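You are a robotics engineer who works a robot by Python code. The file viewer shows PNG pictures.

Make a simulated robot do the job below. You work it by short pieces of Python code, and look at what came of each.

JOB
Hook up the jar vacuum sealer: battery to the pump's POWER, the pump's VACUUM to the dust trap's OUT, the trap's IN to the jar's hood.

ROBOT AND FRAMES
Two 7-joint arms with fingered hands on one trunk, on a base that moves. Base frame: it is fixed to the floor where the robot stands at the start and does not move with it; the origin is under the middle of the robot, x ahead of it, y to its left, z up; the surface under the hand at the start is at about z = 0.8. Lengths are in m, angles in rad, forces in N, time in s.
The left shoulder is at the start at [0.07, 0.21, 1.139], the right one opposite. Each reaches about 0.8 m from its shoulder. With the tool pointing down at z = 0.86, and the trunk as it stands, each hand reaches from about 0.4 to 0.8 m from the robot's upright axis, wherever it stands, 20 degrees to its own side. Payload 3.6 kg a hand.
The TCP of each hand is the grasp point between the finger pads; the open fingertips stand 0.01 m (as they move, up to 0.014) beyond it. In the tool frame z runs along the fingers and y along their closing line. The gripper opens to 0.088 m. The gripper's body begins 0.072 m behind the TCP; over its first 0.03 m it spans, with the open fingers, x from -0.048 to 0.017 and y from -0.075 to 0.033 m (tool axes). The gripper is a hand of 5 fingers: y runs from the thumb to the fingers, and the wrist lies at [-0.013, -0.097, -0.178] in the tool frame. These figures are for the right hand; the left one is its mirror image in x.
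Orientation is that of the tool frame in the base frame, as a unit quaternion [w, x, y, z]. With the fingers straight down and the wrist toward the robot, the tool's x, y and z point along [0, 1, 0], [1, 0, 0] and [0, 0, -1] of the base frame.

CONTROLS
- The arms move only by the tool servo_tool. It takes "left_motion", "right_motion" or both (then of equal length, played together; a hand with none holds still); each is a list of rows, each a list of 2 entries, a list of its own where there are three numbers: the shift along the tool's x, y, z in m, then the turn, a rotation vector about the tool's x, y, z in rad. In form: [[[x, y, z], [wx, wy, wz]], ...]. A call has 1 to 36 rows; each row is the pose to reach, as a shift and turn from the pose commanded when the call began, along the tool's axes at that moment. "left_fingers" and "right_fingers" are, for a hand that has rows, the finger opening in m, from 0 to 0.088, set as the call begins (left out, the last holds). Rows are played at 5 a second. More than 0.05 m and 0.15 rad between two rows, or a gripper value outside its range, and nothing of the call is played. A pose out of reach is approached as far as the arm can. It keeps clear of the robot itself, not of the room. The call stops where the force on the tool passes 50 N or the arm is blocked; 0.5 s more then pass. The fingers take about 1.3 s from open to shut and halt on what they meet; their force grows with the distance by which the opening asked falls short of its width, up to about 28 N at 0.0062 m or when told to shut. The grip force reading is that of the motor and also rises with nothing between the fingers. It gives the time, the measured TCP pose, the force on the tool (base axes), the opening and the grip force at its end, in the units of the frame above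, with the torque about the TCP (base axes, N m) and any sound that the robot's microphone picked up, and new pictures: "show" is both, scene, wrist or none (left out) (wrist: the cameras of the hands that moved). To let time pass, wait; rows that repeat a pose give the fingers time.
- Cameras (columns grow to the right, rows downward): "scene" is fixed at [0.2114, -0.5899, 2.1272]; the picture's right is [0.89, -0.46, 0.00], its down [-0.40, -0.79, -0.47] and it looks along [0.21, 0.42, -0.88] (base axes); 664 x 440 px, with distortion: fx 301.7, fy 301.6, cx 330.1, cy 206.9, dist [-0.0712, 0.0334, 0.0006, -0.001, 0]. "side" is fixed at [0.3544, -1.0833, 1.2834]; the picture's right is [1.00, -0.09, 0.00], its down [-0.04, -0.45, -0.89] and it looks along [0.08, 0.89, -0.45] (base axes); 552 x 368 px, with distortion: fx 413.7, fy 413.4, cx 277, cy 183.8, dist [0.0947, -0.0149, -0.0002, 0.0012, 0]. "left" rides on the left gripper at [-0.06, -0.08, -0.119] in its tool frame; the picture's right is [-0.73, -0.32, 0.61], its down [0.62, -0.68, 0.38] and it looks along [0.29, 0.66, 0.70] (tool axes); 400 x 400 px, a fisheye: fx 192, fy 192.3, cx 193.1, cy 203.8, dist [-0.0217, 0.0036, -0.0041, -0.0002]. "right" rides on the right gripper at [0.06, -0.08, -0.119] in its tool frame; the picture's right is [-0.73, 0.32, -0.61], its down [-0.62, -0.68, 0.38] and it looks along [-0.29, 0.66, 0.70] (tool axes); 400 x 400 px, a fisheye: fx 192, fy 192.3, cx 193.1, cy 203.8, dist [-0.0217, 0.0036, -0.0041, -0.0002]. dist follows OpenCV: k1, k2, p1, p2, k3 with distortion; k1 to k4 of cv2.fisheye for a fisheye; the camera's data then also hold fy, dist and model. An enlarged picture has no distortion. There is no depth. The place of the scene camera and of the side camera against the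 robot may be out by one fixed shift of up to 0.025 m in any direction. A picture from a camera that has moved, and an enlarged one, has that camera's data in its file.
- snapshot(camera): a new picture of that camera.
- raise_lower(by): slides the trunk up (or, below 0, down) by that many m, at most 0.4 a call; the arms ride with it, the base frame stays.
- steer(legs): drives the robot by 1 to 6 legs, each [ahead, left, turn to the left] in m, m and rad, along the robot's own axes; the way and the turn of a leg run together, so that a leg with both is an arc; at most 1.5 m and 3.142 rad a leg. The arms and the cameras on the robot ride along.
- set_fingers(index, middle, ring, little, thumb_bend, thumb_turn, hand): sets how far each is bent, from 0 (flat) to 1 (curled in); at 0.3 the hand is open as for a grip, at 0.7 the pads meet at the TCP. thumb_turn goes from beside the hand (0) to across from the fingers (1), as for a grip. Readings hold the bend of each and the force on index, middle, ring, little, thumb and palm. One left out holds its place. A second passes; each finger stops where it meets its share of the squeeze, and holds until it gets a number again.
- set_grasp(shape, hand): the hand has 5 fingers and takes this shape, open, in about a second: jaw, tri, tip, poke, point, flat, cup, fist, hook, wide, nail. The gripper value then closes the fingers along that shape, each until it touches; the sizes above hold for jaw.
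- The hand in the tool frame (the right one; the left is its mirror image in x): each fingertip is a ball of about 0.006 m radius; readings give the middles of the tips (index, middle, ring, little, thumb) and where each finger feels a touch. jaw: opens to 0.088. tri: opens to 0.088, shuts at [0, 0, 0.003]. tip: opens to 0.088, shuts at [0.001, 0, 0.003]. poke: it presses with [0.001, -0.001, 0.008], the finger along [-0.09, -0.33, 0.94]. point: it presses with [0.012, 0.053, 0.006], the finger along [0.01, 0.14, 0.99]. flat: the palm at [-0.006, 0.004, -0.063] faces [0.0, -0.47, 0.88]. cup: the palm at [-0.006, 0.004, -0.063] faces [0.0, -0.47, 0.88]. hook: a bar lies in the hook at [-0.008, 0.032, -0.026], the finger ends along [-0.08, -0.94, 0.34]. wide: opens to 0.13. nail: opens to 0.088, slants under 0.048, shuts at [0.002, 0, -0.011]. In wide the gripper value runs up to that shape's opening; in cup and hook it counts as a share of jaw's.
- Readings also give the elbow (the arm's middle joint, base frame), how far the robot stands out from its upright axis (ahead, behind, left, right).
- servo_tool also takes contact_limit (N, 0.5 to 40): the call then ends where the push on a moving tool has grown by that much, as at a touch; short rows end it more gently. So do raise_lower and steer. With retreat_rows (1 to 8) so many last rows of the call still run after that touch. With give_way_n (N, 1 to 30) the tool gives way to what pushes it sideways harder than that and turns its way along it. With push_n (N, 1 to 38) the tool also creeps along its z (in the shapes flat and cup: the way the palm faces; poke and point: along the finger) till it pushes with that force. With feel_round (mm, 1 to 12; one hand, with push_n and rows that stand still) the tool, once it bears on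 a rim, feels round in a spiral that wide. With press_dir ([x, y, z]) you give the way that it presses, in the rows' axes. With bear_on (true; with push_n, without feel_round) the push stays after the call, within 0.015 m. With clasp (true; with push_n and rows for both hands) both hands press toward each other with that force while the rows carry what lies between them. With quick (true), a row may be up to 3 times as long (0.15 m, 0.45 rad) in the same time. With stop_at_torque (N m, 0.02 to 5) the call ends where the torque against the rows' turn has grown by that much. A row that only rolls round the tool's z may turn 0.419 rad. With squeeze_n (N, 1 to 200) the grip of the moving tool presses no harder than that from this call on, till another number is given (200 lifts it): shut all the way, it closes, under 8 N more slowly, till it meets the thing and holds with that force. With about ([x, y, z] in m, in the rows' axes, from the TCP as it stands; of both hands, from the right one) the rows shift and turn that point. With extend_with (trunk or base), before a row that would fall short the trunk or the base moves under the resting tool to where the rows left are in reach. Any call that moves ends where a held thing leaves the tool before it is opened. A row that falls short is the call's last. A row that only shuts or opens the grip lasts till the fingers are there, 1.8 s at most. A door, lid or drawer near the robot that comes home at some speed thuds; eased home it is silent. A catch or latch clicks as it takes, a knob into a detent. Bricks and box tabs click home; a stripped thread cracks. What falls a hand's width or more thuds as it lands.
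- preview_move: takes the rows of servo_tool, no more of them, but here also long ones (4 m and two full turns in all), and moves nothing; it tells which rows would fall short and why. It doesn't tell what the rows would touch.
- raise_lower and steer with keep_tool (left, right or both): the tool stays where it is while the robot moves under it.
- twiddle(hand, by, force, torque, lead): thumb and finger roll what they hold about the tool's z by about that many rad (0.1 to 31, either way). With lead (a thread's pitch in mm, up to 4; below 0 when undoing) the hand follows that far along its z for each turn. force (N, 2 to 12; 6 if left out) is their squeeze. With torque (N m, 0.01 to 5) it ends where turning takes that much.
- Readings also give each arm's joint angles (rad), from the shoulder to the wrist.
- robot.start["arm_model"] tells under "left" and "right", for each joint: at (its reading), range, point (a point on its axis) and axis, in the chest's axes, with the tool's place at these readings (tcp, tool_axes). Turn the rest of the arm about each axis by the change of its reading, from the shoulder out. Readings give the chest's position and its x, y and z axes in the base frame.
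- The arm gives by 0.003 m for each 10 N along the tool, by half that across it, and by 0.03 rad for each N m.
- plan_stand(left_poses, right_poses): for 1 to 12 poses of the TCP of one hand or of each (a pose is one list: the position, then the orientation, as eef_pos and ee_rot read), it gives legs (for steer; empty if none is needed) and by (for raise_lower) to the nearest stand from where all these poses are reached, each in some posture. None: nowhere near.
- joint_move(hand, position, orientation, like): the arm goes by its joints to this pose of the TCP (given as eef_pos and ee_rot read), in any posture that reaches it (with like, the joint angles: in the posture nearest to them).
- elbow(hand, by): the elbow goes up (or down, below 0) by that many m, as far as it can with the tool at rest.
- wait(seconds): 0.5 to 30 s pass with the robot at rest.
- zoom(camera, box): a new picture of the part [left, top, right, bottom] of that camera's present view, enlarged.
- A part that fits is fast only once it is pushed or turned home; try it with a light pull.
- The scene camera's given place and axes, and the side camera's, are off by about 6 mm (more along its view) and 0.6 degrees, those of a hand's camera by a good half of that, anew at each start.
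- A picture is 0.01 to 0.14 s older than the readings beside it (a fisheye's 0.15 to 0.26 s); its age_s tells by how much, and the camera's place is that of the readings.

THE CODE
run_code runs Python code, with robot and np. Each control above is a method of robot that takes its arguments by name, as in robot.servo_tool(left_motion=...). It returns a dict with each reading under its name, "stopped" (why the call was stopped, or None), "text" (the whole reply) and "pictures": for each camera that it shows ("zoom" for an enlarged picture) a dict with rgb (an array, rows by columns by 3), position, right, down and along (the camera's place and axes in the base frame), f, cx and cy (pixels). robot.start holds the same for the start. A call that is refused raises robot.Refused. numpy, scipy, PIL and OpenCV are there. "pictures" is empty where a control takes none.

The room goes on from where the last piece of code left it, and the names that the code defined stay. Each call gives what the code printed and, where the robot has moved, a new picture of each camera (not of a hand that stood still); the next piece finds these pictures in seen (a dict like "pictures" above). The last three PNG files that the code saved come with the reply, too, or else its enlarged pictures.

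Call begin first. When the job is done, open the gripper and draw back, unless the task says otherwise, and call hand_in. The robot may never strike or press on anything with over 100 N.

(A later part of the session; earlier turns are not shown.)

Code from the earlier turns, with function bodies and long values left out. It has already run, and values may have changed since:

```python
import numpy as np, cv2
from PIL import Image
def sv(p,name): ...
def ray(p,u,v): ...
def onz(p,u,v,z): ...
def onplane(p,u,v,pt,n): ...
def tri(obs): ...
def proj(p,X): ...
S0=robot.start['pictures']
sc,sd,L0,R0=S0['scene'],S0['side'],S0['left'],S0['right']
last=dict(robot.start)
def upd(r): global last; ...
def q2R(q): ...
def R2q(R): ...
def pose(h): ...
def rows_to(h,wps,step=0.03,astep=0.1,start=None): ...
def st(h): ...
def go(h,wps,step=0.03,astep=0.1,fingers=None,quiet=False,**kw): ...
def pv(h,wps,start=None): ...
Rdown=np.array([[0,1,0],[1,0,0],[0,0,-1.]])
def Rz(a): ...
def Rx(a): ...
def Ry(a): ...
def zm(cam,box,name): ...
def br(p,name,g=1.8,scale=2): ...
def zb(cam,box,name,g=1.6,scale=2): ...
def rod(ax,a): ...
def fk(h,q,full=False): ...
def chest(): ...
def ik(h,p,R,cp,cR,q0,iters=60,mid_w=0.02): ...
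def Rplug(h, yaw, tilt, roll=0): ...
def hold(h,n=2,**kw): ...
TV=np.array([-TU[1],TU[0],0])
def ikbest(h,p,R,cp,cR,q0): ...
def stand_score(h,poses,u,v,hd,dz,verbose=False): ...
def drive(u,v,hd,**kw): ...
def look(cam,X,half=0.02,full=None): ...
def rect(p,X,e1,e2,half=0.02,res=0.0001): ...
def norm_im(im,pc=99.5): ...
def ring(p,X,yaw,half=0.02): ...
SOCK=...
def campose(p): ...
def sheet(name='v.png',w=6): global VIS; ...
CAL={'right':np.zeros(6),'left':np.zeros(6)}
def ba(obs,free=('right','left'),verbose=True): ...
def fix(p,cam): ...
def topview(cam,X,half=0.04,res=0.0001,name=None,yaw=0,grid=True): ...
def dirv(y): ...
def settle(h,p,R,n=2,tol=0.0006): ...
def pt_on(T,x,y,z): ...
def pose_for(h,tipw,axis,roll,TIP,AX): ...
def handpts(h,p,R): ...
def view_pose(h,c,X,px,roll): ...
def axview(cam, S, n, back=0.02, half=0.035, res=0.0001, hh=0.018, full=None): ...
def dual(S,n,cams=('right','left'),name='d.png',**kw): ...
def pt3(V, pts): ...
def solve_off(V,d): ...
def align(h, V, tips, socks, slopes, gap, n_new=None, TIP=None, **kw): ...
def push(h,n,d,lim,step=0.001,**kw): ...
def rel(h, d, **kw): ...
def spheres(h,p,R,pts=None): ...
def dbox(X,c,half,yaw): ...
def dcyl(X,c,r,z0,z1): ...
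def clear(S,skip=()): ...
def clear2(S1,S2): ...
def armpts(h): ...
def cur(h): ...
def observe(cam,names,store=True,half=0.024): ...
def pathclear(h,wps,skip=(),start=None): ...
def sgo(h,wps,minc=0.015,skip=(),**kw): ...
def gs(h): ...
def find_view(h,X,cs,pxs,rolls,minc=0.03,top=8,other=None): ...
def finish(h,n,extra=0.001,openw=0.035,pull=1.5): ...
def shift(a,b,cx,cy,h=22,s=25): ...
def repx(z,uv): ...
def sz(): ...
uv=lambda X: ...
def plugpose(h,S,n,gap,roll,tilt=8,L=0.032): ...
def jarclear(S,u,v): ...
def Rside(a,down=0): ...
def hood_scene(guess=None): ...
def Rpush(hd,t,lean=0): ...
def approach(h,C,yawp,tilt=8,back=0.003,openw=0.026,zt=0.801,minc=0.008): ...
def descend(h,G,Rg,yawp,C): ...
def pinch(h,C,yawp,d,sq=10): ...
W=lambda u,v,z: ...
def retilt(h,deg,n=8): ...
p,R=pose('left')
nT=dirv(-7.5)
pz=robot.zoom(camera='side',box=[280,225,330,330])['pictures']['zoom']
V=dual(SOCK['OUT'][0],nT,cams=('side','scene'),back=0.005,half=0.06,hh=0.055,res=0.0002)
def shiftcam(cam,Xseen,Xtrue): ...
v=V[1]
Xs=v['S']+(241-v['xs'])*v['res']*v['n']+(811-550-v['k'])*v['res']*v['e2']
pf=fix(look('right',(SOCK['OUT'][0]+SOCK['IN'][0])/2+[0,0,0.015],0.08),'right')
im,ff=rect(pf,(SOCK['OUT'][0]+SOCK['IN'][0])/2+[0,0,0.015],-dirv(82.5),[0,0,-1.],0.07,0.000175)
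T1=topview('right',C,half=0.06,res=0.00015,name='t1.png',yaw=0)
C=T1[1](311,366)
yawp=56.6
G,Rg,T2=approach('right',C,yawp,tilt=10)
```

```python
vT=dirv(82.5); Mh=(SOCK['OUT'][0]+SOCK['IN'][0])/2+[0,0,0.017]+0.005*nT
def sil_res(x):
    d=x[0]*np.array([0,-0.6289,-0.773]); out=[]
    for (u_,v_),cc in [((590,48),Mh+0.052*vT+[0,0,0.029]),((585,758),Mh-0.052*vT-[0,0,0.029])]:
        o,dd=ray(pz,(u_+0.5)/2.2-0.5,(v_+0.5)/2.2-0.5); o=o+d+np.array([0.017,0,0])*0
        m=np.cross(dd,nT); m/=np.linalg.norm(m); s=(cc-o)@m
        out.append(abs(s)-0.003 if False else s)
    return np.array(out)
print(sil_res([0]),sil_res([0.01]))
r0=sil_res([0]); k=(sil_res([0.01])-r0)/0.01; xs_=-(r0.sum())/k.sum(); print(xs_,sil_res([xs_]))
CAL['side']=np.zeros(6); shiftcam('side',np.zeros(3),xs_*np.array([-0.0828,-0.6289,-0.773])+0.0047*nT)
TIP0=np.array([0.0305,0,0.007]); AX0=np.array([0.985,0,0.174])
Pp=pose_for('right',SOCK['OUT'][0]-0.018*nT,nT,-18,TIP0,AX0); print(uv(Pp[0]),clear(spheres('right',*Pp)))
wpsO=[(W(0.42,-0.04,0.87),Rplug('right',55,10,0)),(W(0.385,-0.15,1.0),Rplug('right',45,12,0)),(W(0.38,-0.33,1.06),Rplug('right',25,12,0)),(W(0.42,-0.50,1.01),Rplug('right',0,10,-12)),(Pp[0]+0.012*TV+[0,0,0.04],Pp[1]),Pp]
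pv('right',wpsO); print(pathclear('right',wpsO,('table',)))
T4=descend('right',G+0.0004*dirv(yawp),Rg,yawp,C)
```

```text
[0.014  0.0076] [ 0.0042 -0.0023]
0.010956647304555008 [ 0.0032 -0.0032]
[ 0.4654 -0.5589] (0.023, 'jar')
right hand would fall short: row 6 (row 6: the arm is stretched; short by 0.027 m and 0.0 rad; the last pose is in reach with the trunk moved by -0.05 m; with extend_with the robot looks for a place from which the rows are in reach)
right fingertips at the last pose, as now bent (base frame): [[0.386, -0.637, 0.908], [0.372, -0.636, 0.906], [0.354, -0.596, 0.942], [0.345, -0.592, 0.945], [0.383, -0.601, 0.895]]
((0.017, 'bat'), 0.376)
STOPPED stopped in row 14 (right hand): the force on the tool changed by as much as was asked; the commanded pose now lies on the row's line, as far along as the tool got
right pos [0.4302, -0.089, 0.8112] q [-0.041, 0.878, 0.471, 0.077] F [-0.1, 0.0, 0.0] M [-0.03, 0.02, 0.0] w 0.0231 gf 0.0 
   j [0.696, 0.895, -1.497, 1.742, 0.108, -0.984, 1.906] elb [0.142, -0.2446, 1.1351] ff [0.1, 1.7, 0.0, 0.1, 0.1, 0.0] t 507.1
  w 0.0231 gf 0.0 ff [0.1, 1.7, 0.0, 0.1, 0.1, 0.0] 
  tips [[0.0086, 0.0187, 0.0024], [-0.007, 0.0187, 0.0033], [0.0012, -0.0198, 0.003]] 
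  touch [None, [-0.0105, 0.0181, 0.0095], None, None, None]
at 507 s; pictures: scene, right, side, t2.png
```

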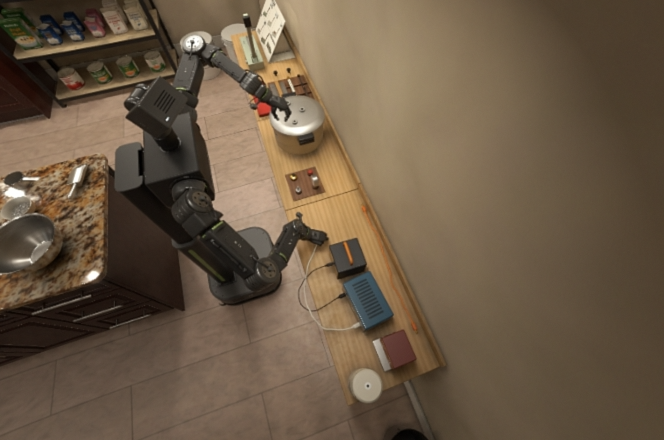

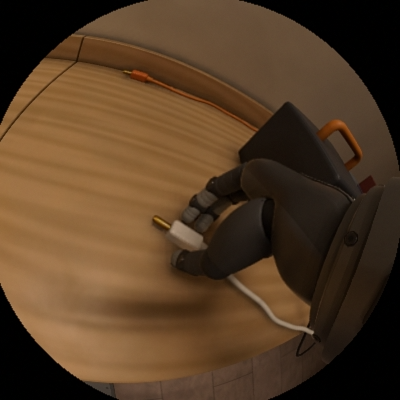

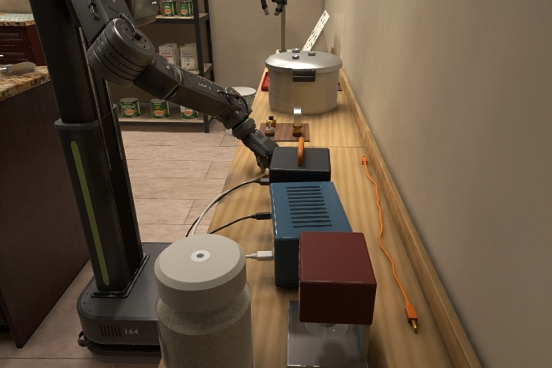

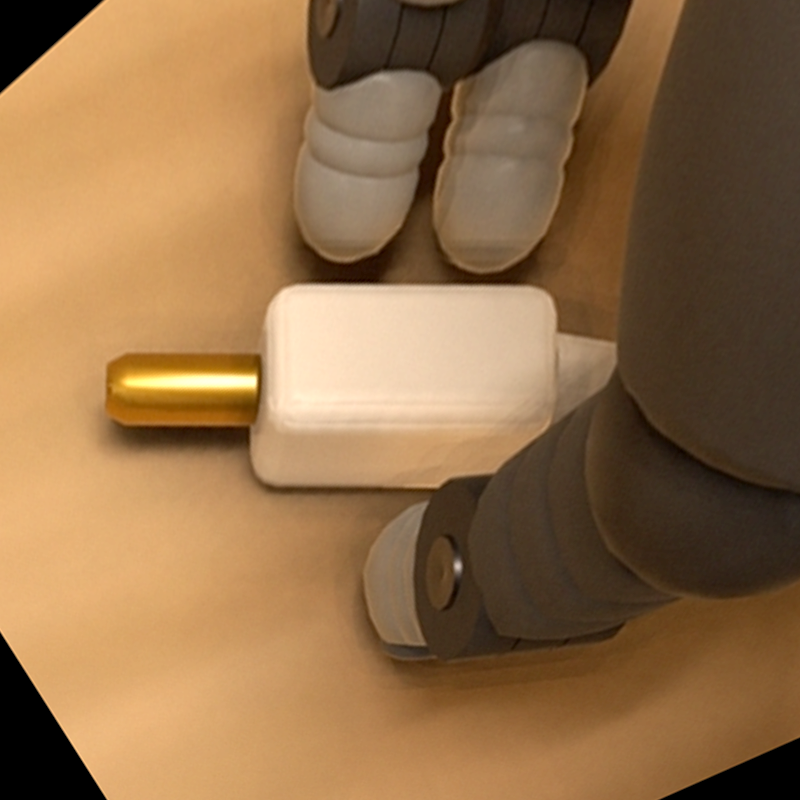

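```python
for u_,v_,hd,dz in[(-0.03,0.10,-8,0.155),(-0.03,0.10,-8,0.10),(-0.03,0.06,-15,0.12),(-0.03,0.05,-8,0.12)]:
    poses=[plugpose('right',SOCK['OUT'][0],nT,0.018,-18,10),plugpose('right',SOCK['OUT'][0],nT,-0.006,-18,0),plugpose('right',SOCK['OUT'][0],nT,-0.02,-18,10),wpsO[3]]
    print(u_,v_,hd,dz,stand_score('right',poses,u_,v_,hd,dz,verbose=True).round(2))
```

```text
[ 0.382 -0.618  0.904] mg 0.44 [ 1.28  1.03 -2.13  1.01  0.66 -0.97  2.34] elb [ 0.15 -0.38  1.23] wr [ 0.36 -0.47  1.04]
   [ 0.406 -0.621  0.904] mg 0.43 [ 1.23  0.8  -2.14  0.61  0.96 -0.99  1.99] elb [ 0.21 -0.34  1.2 ] wr [ 0.41 -0.47  1.04]
   [ 0.42  -0.623  0.904] mg 0.50 [ 1.22  0.89 -2.06  0.75  0.76 -0.91  2.2 ] elb [ 0.19 -0.36  1.21] wr [ 0.4  -0.47  1.04]
   [ 0.346 -0.554  1.01 ] mg 0.20 [ 1.89  1.44 -2.36  1.7   0.6  -1.21  2.13] elb [ 0.04 -0.42  1.29] wr [ 0.3  -0.42  1.16]
-0.03 0.1 -8 0.155 [0.44 0.43 0.5  0.2 ]
   [ 0.382 -0.618  0.904] mg 0.35 [ 1.5   1.14 -2.22  1.19  0.67 -1.07  2.27] elb [ 0.13 -0.4   1.21] wr [ 0.36 -0.47  1.04]
   [ 0.406 -0.621  0.904] mg 0.32 [ 1.46  0.93 -2.24  0.87  0.94 -1.09  2.01] elb [ 0.19 -0.37  1.2 ] wr [ 0.41 -0.47  1.04]
   [ 0.42  -0.623  0.904] mg 0.40 [ 1.43  1.   -2.16  0.97  0.76 -1.01  2.18] elb [ 0.17 -0.38  1.2 ] wr [ 0.4  -0.47  1.04]
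   [ 0.346 -0.554  1.01 ] mg 0.09 [ 2.19  1.51 -2.48  1.76  0.65 -1.32  1.97] elb [ 0.02 -0.42  1.24] wr [ 0.3  -0.42  1.16]
-0.03 0.1 -8 0.1 [0.35 0.32 0.4  0.09]
   [ 0.382 -0.618  0.904] mg 0.29 [ 1.49  0.88 -2.27  1.17  0.72 -1.12  2.36] elb [ 0.14 -0.43  1.22] wr [ 0.36 -0.47  1.04]
   [ 0.406 -0.621  0.904] mg 0.28 [ 1.43  0.68 -2.29  0.83  0.99 -1.13  2.07] elb [ 0.18 -0.39  1.21] wr [ 0.41 -0.47  1.04]
   [ 0.42  -0.623  0.904] mg 0.35 [ 1.42  0.75 -2.21  0.94  0.8  -1.06  2.25] elb [ 0.17 -0.4   1.21] wr [ 0.4  -0.47  1.04]
   [ 0.346 -0.554  1.01 ] mg 0.11 [ 2.    1.18 -2.45  1.77  0.73 -1.3   2.22] elb [ 0.05 -0.46  1.3 ] wr [ 0.3  -0.42  1.16]
-0.03 0.06 -15 0.12 [0.29 0.28 0.35 0.11]
   [ 0.382 -0.618  0.904] mg 0.25 [ 1.53  1.08 -2.31  1.31  0.67 -1.16  2.42] elb [ 0.14 -0.44  1.23] wr [ 0.36 -0.47  1.04]
   [ 0.406 -0.621  0.904] mg 0.24 [ 1.49  0.89 -2.33  1.03  0.93 -1.18  2.18] elb [ 0.19 -0.41  1.22] wr [ 0.41 -0.47  1.04]
   [ 0.42  -0.623  0.904] mg 0.31 [ 1.47  0.96 -2.26  1.12  0.75 -1.11  2.35] elb [ 0.17 -0.43  1.22] wr [ 0.4  -0.47  1.04]
   [ 0.346 -0.554  1.01 ] mg 0.02 [ 2.15  1.42 -2.54  1.88  0.65 -1.39  2.17] elb [ 0.04 -0.47  1.27] wr [ 0.3  -0.42  1.16]
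-0.03 0.05 -8 0.12 [0.25 0.24 0.31 0.02]
at 507 s; pictures: none, as the robot has not moved
```

```python
pg,T5=pinch('right',C,yawp,-0.0005*dirv(yawp)+[0,0,-0.0018])
p,R=pose('right')
tipw=pt_on(T5,108,390,0.808+p[2]-pg[2]); TIP=R.T@(tipw-p); AX=R.T@dirv(yawp); print(TIP,AX)
assert last['right_gripper_force']>5 and 0.006<last['right_width']<0.014
sgo('right',[(W(0.425,-0.03,0.87),Rplug('right',55,10,0)),(W(0.385,-0.13,1.02),Rplug('right',50,12,0))],step=0.016,skip=('table',),minc=0.012); gs('right')
drive(-0.03,0.085,-8); gs('right')
ps=look('scene',(0.36,-0.35,0.9),0.35); br(ps,'z2.png',1.1,1.5)
```

```text
rel moved [-0.0008 -0.0007  0.0005] F [-0.3, 0.2, 4.2] None []
  w 0.0076 gf 9.8 ff [6.4, 7.1, 0.1, 0.1, 10.2, 0.1] 
  tips [[0.0081, 0.0105, 0.0035], [-0.007, 0.0123, 0.0032], [0.0003, -0.0114, 0.0032]] 
  touch [[0.0085, 0.0063, 0.004], [-0.0081, 0.0095, 0.0053], None, None, [-0.0001, -0.0067, 0.0027]]
  at [ 0.4286 -0.0897  0.8103]
rel moved [-0.0008  0.0012  0.0051] F [-0.4, -0.8, 0.5] None []
  w 0.0071 gf 10.2 ff [6.3, 3.9, 0.0, 0.0, 10.1, 0.0] 
  tips [[0.0081, 0.0105, 0.0035], [-0.0072, 0.0108, 0.0029], [-0.0002, -0.0118, 0.0039]] 
  touch [[0.0081, 0.006, 0.0038], [-0.0066, 0.0067, 0.0024], None, None, [-0.0006, -0.0086, 0.0036]]
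[0.0315 0.0006 0.008 ] [ 0.9844 -0.0046  0.1757]
right pos [0.3635, -0.1828, 1.0203] q [-0.047, 0.9, 0.424, 0.093] F [-0.8, -0.5, -0.1] M [0.01, 0.02, -0.01] w 0.0077 gf 10.2 
   j [0.89, 1.543, -1.3, 2.334, 0.578, -1.063, 1.721] elb [0.0232, -0.3136, 1.2828] ff [5.7, 4.3, 0.0, 0.1, 10.0, 0.0] t 517.3
  clr (0.027, 'bat') 0.366 now (0.104, 'bat') []
  w 0.0077 gf 10.2 ff [5.7, 4.3, 0.0, 0.1, 10.0, 0.0] 
  tips [[0.0081, 0.0105, 0.0035], [-0.0072, 0.0108, 0.0029], [-0.0001, -0.0108, 0.0033]] 
  touch [[0.0082, 0.0071, 0.0043], [-0.0075, 0.0071, 0.0022], None, None, [-0.0006, -0.0069, 0.0032]]
drive None [-0.0169, 0.0901, -0.143] want [-0.0179  0.0883] -0.13962634015954636 [0.502, 0.267, 0.555, 0.585]
  w 0.0077 gf 9.9 ff [5.7, 4.2, 0.1, 0.0, 9.9, 0.0] 
  tips [[0.0081, 0.0105, 0.0035], [-0.0072, 0.0108, 0.0029], [-0.0001, -0.0108, 0.0033]] 
  touch [[0.0084, 0.0064, 0.0044], [-0.007, 0.0073, 0.0032], None, None, [-0.0001, -0.0075, 0.0026]]
at 519 s; pictures: scene, right, left, side, t2.png, z2.png
```

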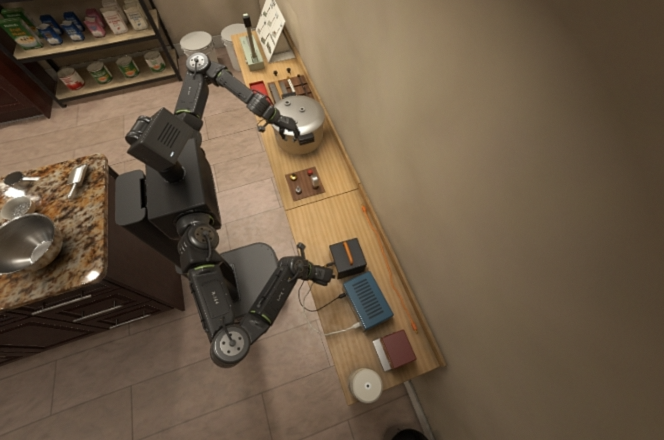

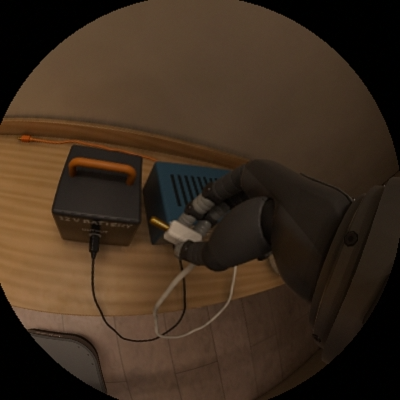

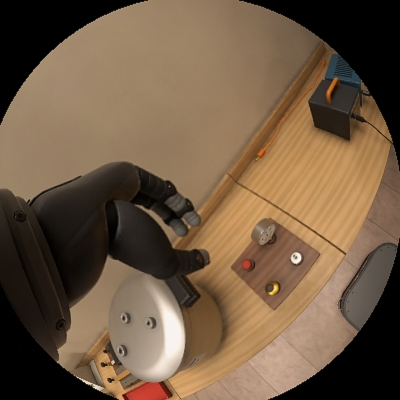

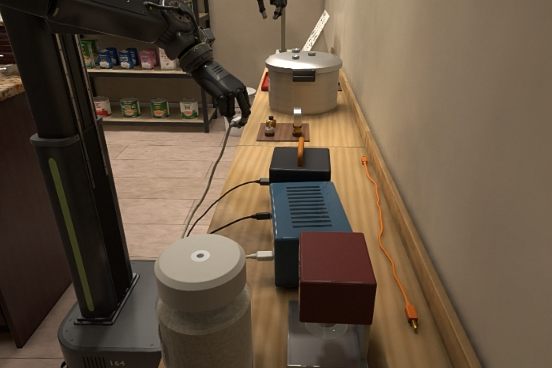

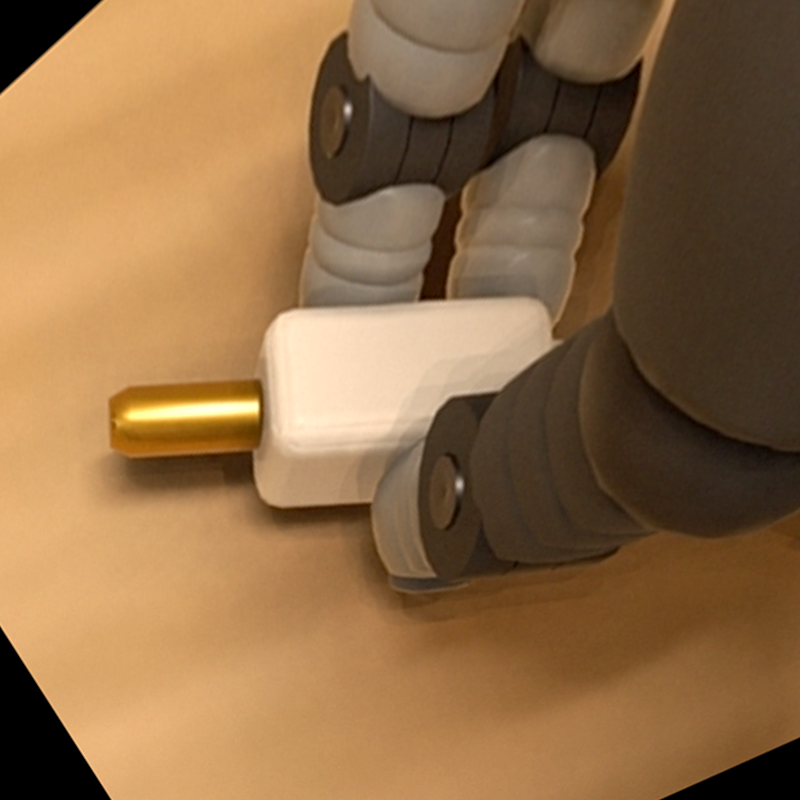

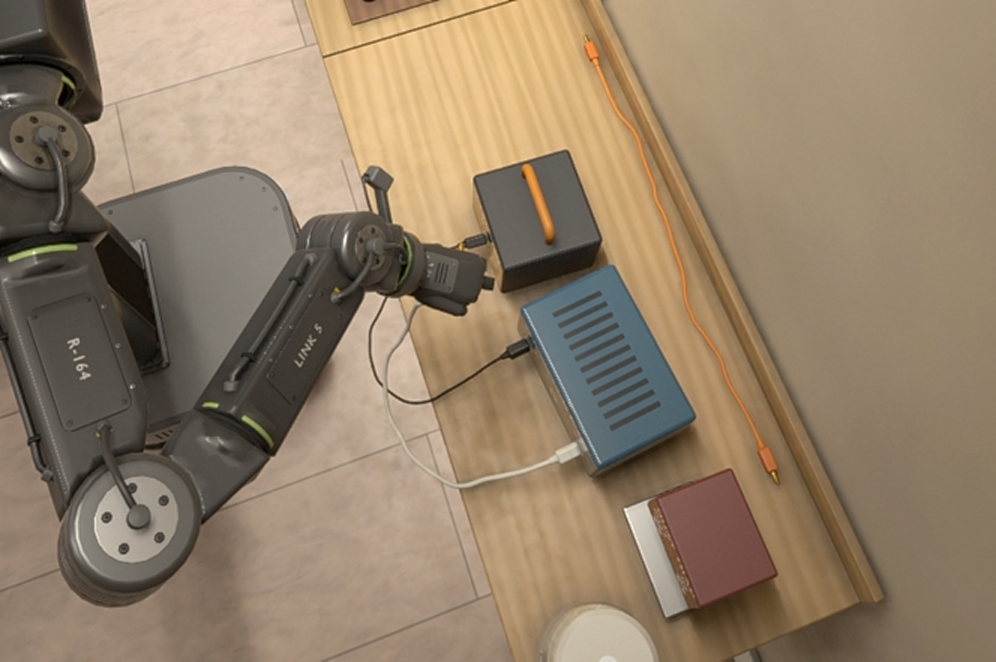

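```python
AX=Rg.T@dirv(60); TIP=np.array([0.0315,-0.002,0.0075])
Pp=pose_for('right',SOCK['OUT'][0]-0.016*nT,nT,-18,TIP,AX); print(uv(Pp[0]),clear(spheres('right',*Pp)))
wps=[(W(0.39,-0.39,1.04),Rplug('right',22,12,0)),(W(0.43,-0.51,1.0),Rplug('right',-3,10,-12)),(Pp[0]+0.010*TV+[0,0,0.04],Pp[1]),Pp]
pv('right',wps)
sgo('right',wps[:2],step=0.014,astep=0.06); gs('right')
sgo('right',wps[2:],step=0.01,astep=0.05,minc=0.012); upd(robot.wait(seconds=0.5)); gs('right')
V=dual(SOCK['OUT'][0],nT,cams=('right','side','scene'),half=0.04,back=0.024)
ps=look('scene',(0.36,-0.55,0.9),0.22); br(ps,'z2.png',1.1,1.5)
```

```text
[ 0.4663 -0.5589] (0.022, 'jar')
every row is in reach
right fingertips at the last pose, as now bent (base frame): [[0.391, -0.628, 0.907], [0.376, -0.627, 0.905], [0.357, -0.591, 0.952], [0.347, -0.588, 0.954], [0.387, -0.607, 0.9]]
right pos [0.3547, -0.5612, 1.0] q [0.106, 0.991, -0.015, 0.086] F [0.5, -0.6, 0.6] M [-0.04, -0.01, 0.0] w 0.0078 gf 10.1 
   j [0.859, 1.405, -1.234, 1.665, 0.511, -1.335, 2.066] elb [0.0432, -0.4326, 1.254] ff [5.8, 4.3, 0.0, 0.0, 9.9, 0.0] t 523.8
  clr (0.058, 'jar') 0.417 now (0.061, 'jar') []
  w 0.0078 gf 10.1 ff [5.8, 4.3, 0.0, 0.0, 9.9, 0.0] 
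  tips [[0.0081, 0.0105, 0.0035], [-0.0072, 0.012, 0.0018], [-0.0001, -0.0108, 0.0033]] 
  touch [[0.0078, 0.0071, 0.0037], [-0.0073, 0.0067, 0.0022], None, None, [-0.0007, -0.0068, 0.0038]]
right pos [0.3841, -0.6204, 0.9063] q [0.165, 0.98, -0.079, 0.078] F [-0.6, -1.2, -0.3] M [0.0, 0.02, 0.03] w 0.0072 gf 10.4 
   j [0.831, 1.042, -1.302, 1.035, 0.353, -1.168, 2.152] elb [0.1193, -0.397, 1.1853] ff [6.0, 3.8, 0.1, 0.0, 9.8, 0.0] t 527.4
  clr (0.022, 'jar') 0.585 now (0.021, 'jar') []
  w 0.0072 gf 10.2 ff [6.0, 3.7, 0.0, 0.1, 9.8, 0.0] 
  tips [[0.0081, 0.0105, 0.0035], [-0.0088, 0.0116, 0.0037], [-0.0001, -0.0108, 0.0033]] 
  touch [[0.0073, 0.0074, 0.0047], [-0.0078, 0.0077, 0.0029], None, None, [0.0004, -0.0067, 0.0034]]
e2 [-0.0859 -0.6527  0.7527] socket px 640 179
e2 [-0.0809 -0.6149 -0.7845] socket px 640 179
e2 [-0.1305 -0.9914  0.0027] socket px 640 179
at 528 s; pictures: scene, right, side, d.png, z2.png
```

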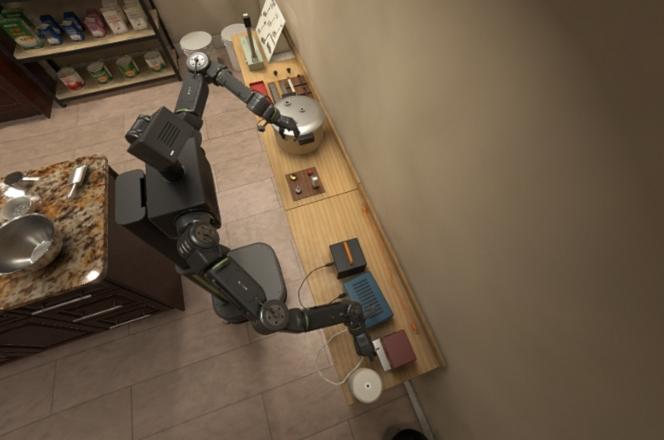

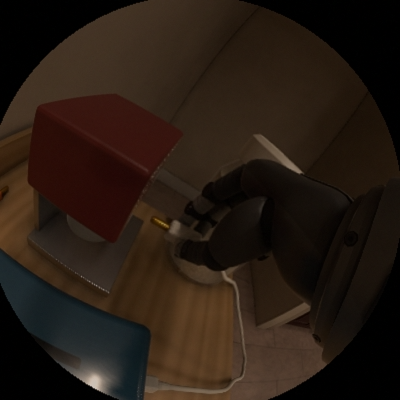

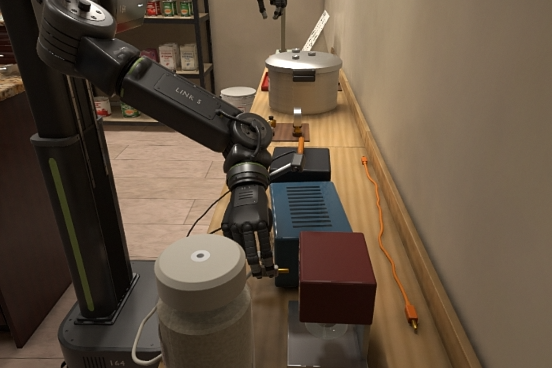

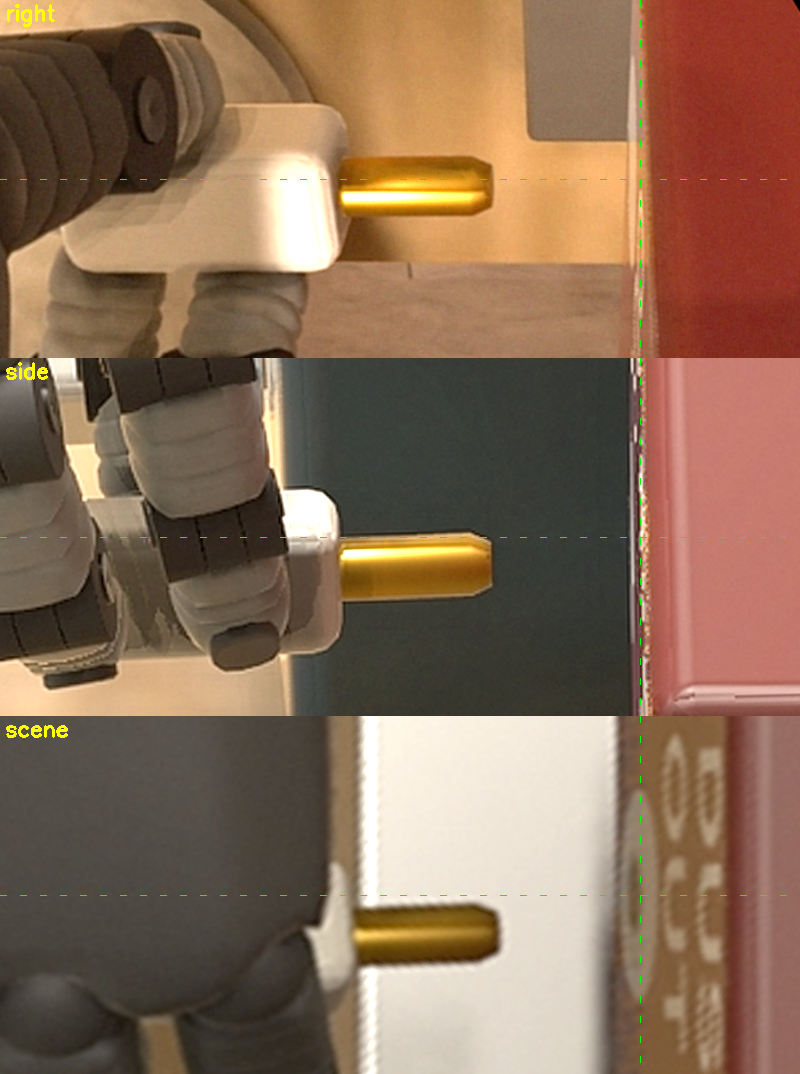

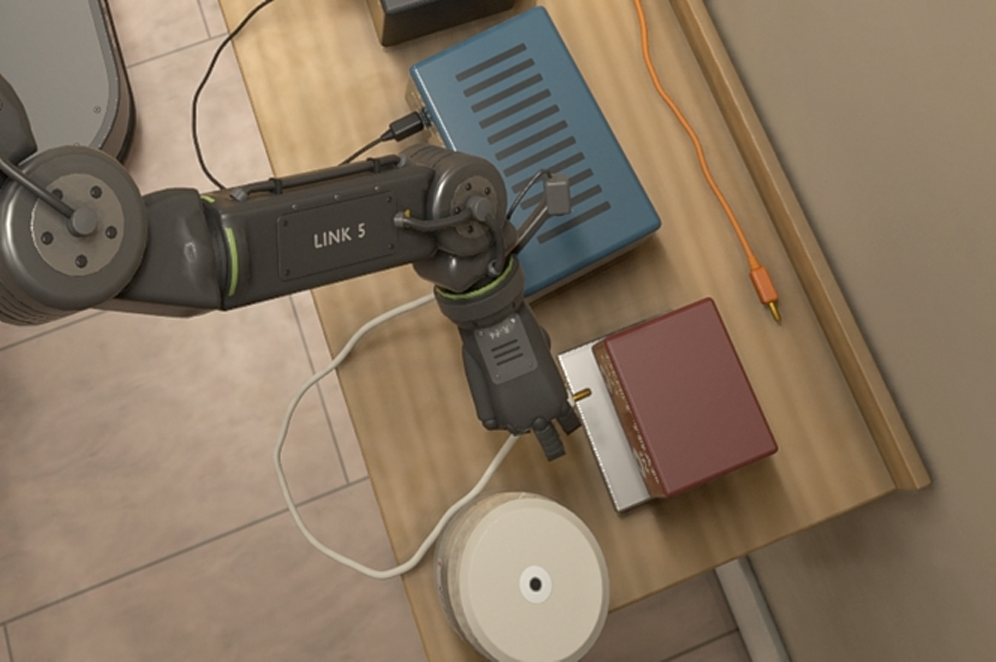

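```python
import inspect
print(nT)
align('right',[V[1],V[2]],[(492,207),(499,574)],[(636,179),(638,535)],(-0.035,-0.02),0.004,nT)
V=dual(SOCK['OUT'][0],nT,cams=('right','side','scene'),half=0.04,back=0.024)
gs('right')
```

```text
[ 0.9914 -0.1305  0.    ]
tip [ 0.4171 -0.627   0.9018] sock [ 0.4316 -0.6249  0.9022] along 0.014120924134029864 shift [0.0105 0.0026 0.0004] turn deg [ 0.2148  1.6317 -1.1497] tipT [ 0.0323 -0.0012  0.0106]
right pos [0.3945, -0.6182, 0.9067] q [0.167, 0.98, -0.088, 0.063] F [-0.4, 0.2, 0.0] M [-0.02, 0.04, 0.0] w 0.0071 gf 10.3 
   j [0.862, 0.986, -1.297, 0.965, 0.361, -1.201, 2.105] elb [0.135, -0.3876, 1.1801] ff [5.5, 4.5, 0.0, 0.0, 10.0, 0.0] t 528.9
e2 [-0.0847 -0.643   0.7612] socket px 640 179
e2 [-0.0809 -0.6149 -0.7845] socket px 640 179
e2 [-0.1305 -0.9914  0.0027] socket px 640 179
  w 0.0071 gf 9.7 ff [5.5, 4.5, 0.0, 0.1, 10.0, 0.1] 
  tips [[0.0081, 0.0105, 0.0035], [-0.0069, 0.0125, 0.0027], [-0.0008, -0.0115, 0.0026]] 
  touch [[0.0078, 0.0052, 0.0043], [-0.0083, 0.0086, 0.0039], None, None, [0.0001, -0.0069, 0.003]]
at 529 s; pictures: scene, right, side, d.png
```

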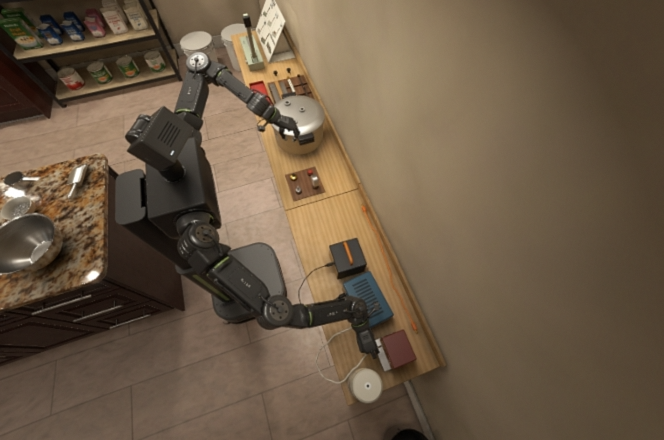

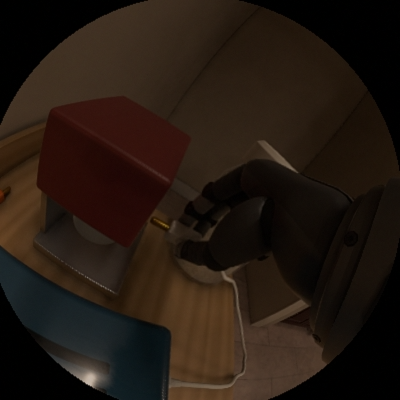

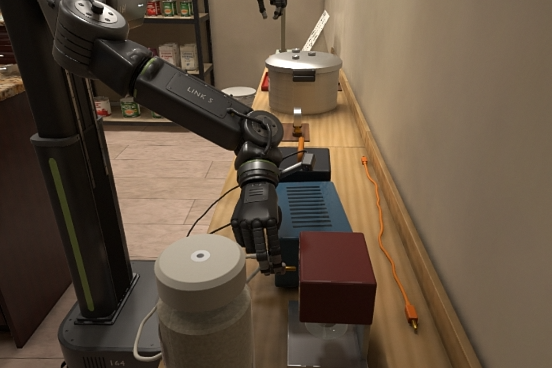

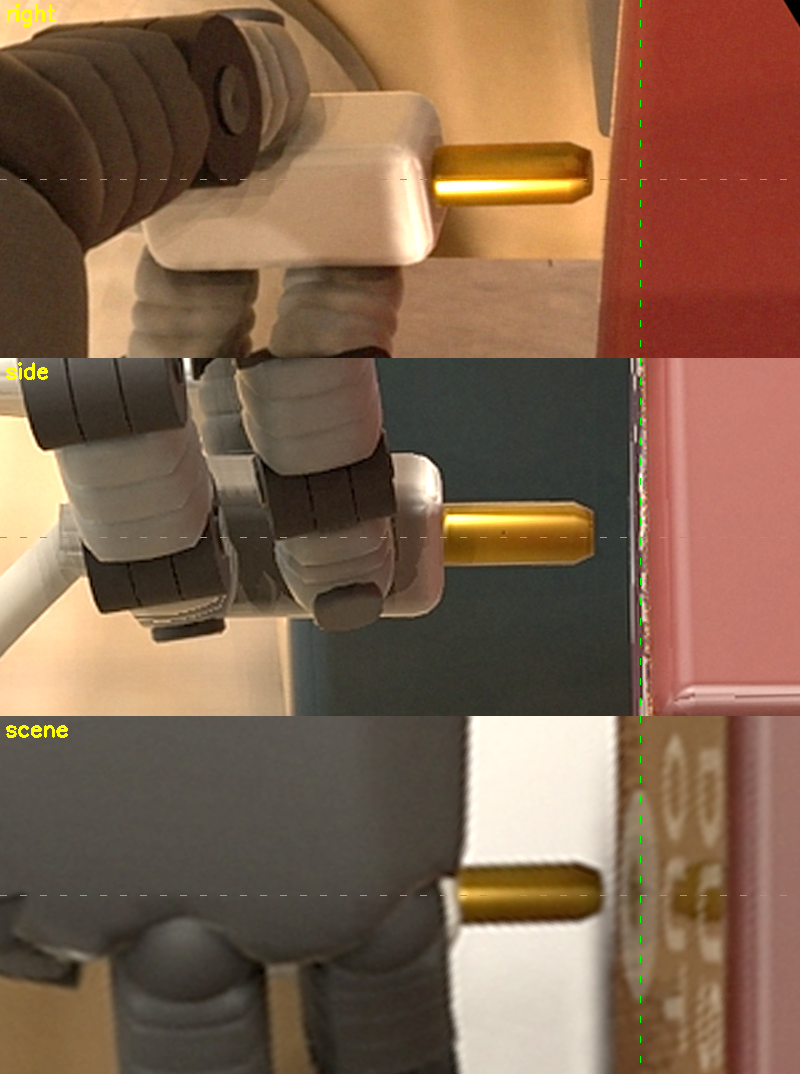

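```python
r=push('right',nT,0.012,3.5)
V=dual(SOCK['OUT'][0],nT,cams=('right','side','scene'),half=0.04,back=0.024)
gs('right')
```

```text
STOPPED stopped in row 12 (right hand): the force on the tool changed by as much as was asked; the commanded pose now lies on the row's line, as far along as the tool got
moved 0.0108 F [-3.5, 0.4, -0.3] Fn -3.5 M [0.0, 0.05, 0.01] gf 10.1 []
e2 [-0.0853 -0.648   0.7569] socket px 640 179
e2 [-0.0809 -0.6149 -0.7845] socket px 640 179
e2 [-0.1305 -0.9914  0.0027] socket px 640 179
  w 0.0072 gf 10.1 ff [5.3, 5.0, 0.1, 0.1, 10.4, 0.1] 
  tips [[0.0081, 0.0105, 0.0035], [-0.0069, 0.0125, 0.0027], [-0.0008, -0.0115, 0.0026]] 
  touch [[0.0079, 0.0061, 0.0028], [-0.0083, 0.0092, 0.003], None, None, [0.0008, -0.0071, 0.0024]]
at 533 s; pictures: scene, right, side, d.png
```

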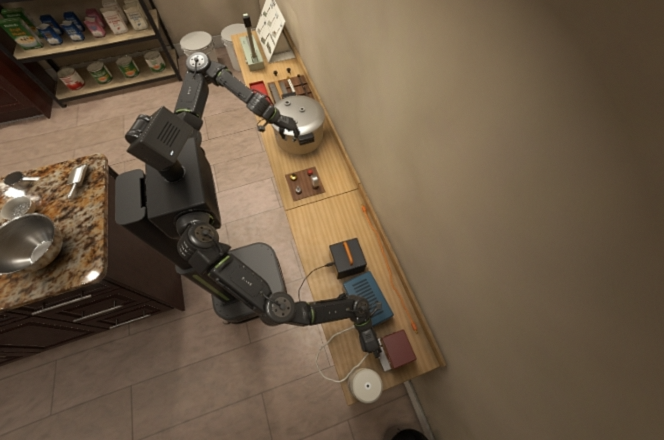

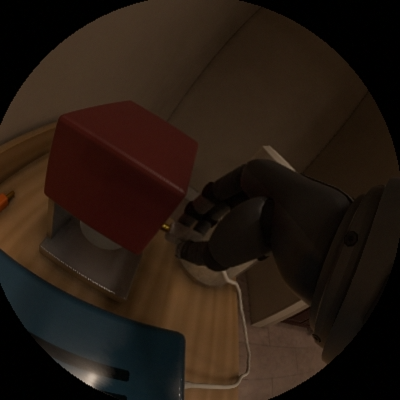

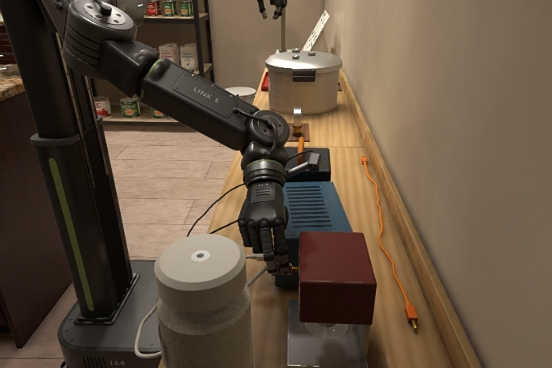

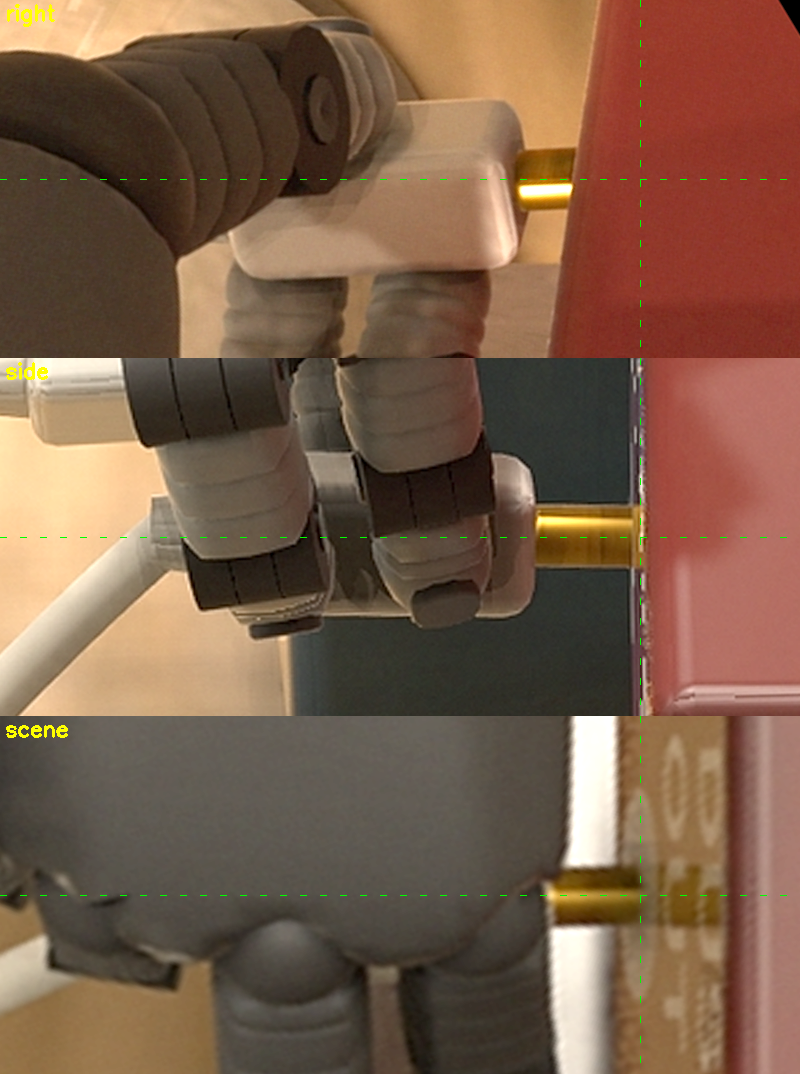

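```python
r=push('right',nT,0.014,13,squeeze_n=22,fingers=0.0)
V=dual(SOCK['OUT'][0],nT,cams=('right','side','scene'),half=0.04,back=0.024)
gs('right')
```

```text
moved 0.0084 F [-9.9, 2.1, 2.0] Fn -10.1 M [-0.05, -0.01, -0.02] gf 21.8 []
e2 [-0.0856 -0.65    0.7551] socket px 640 179
e2 [-0.0809 -0.6149 -0.7845] socket px 640 179
e2 [-0.1305 -0.9914  0.0027] socket px 640 179
  w 0.0065 gf 21.8 ff [13.2, 10.3, 0.0, 0.0, 23.9, 0.0] 
  tips [[0.008, 0.008, 0.0042], [-0.0088, 0.0109, 0.0018], [-0.0017, -0.0093, 0.0026]] 
  touch [[0.008, 0.0056, 0.0047], [-0.0093, 0.0073, 0.0017], None, None, [-0.0019, -0.007, 0.0031]]
at 536 s; pictures: scene, right, side, d.png
```

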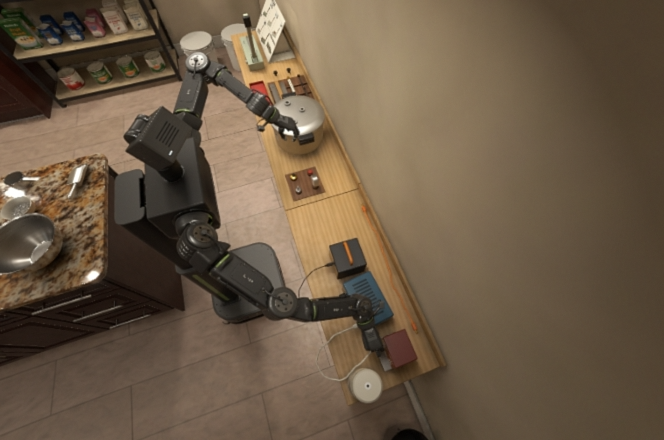

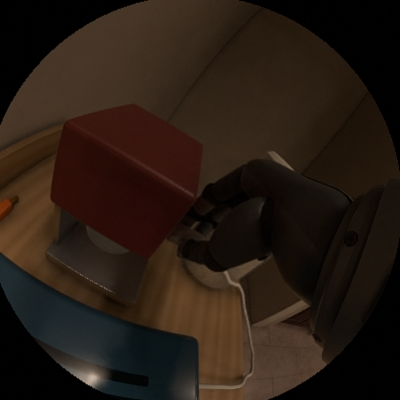

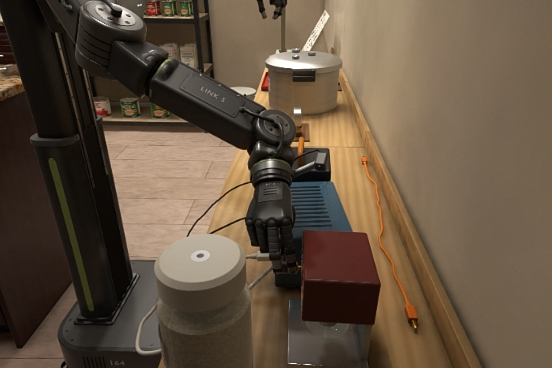

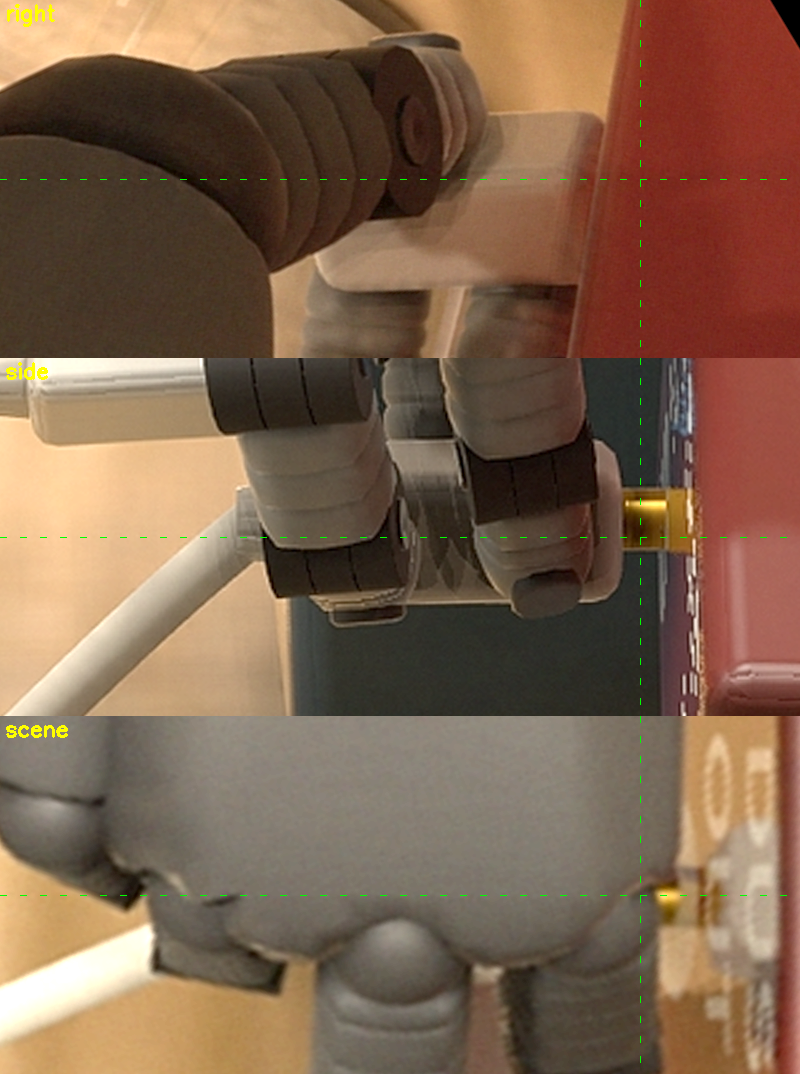

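```python
for i in range(12):
    F=np.array(last['right_force'])@nT
    if F>-1.5: break
    rel('right',-0.001*nT,rest=3)
V=dual(SOCK['OUT'][0],nT,cams=('right','side','scene'),half=0.04,back=0.024)
st('right'); gs('right')
```

```text
rel moved [-0.0002 -0.0004  0.0002] F [-10.2, 2.2, 2.0] None []
rel moved [-0.0005  0.0002  0.    ] F [-8.1, 2.5, 1.7] None []
rel moved [-0.0012 -0.0005 -0.0014] F [-8.5, 1.9, 1.2] None []
rel moved [ 0.0004  0.0026 -0.001 ] F [-8.5, 1.8, -0.1] None []
rel moved [-0.0003 -0.0001 -0.0002] F [-4.4, 2.0, -1.5] None []
rel moved [-0.0002  0.      0.    ] F [-1.9, 2.3, -1.2] None []
rel moved [-0.0008 -0.0006 -0.0007] F [0.3, -0.1, 0.1] None []
e2 [-0.0856 -0.6499  0.7552] socket px 640 179
e2 [-0.0809 -0.6149 -0.7845] socket px 640 179
e2 [-0.1305 -0.9914  0.0027] socket px 640 179
right pos [0.4111, -0.6198, 0.9054] q [0.167, 0.98, -0.088, 0.062] F [0.3, -0.1, 0.1] M [0.0, 0.02, 0.0] w 0.006 gf 22.1 
   j [0.89, 0.916, -1.281, 0.848, 0.351, -1.168, 2.061] elb [0.1578, -0.3795, 1.1764] ff [11.7, 10.7, 0.1, 0.0, 22.5, 0.0] t 543.4
  w 0.006 gf 22.1 ff [11.7, 10.7, 0.1, 0.0, 22.5, 0.0] 
  tips [[0.0066, 0.0091, 0.0041], [-0.0042, 0.0095, 0.0022], [0.0004, -0.0106, 0.0031]] 
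  touch [[0.0061, 0.0063, 0.0033], [-0.005, 0.0068, 0.0022], None, None, [-0.0007, -0.0072, 0.0034]]
at 543 s; pictures: scene, right, side, d.png
```

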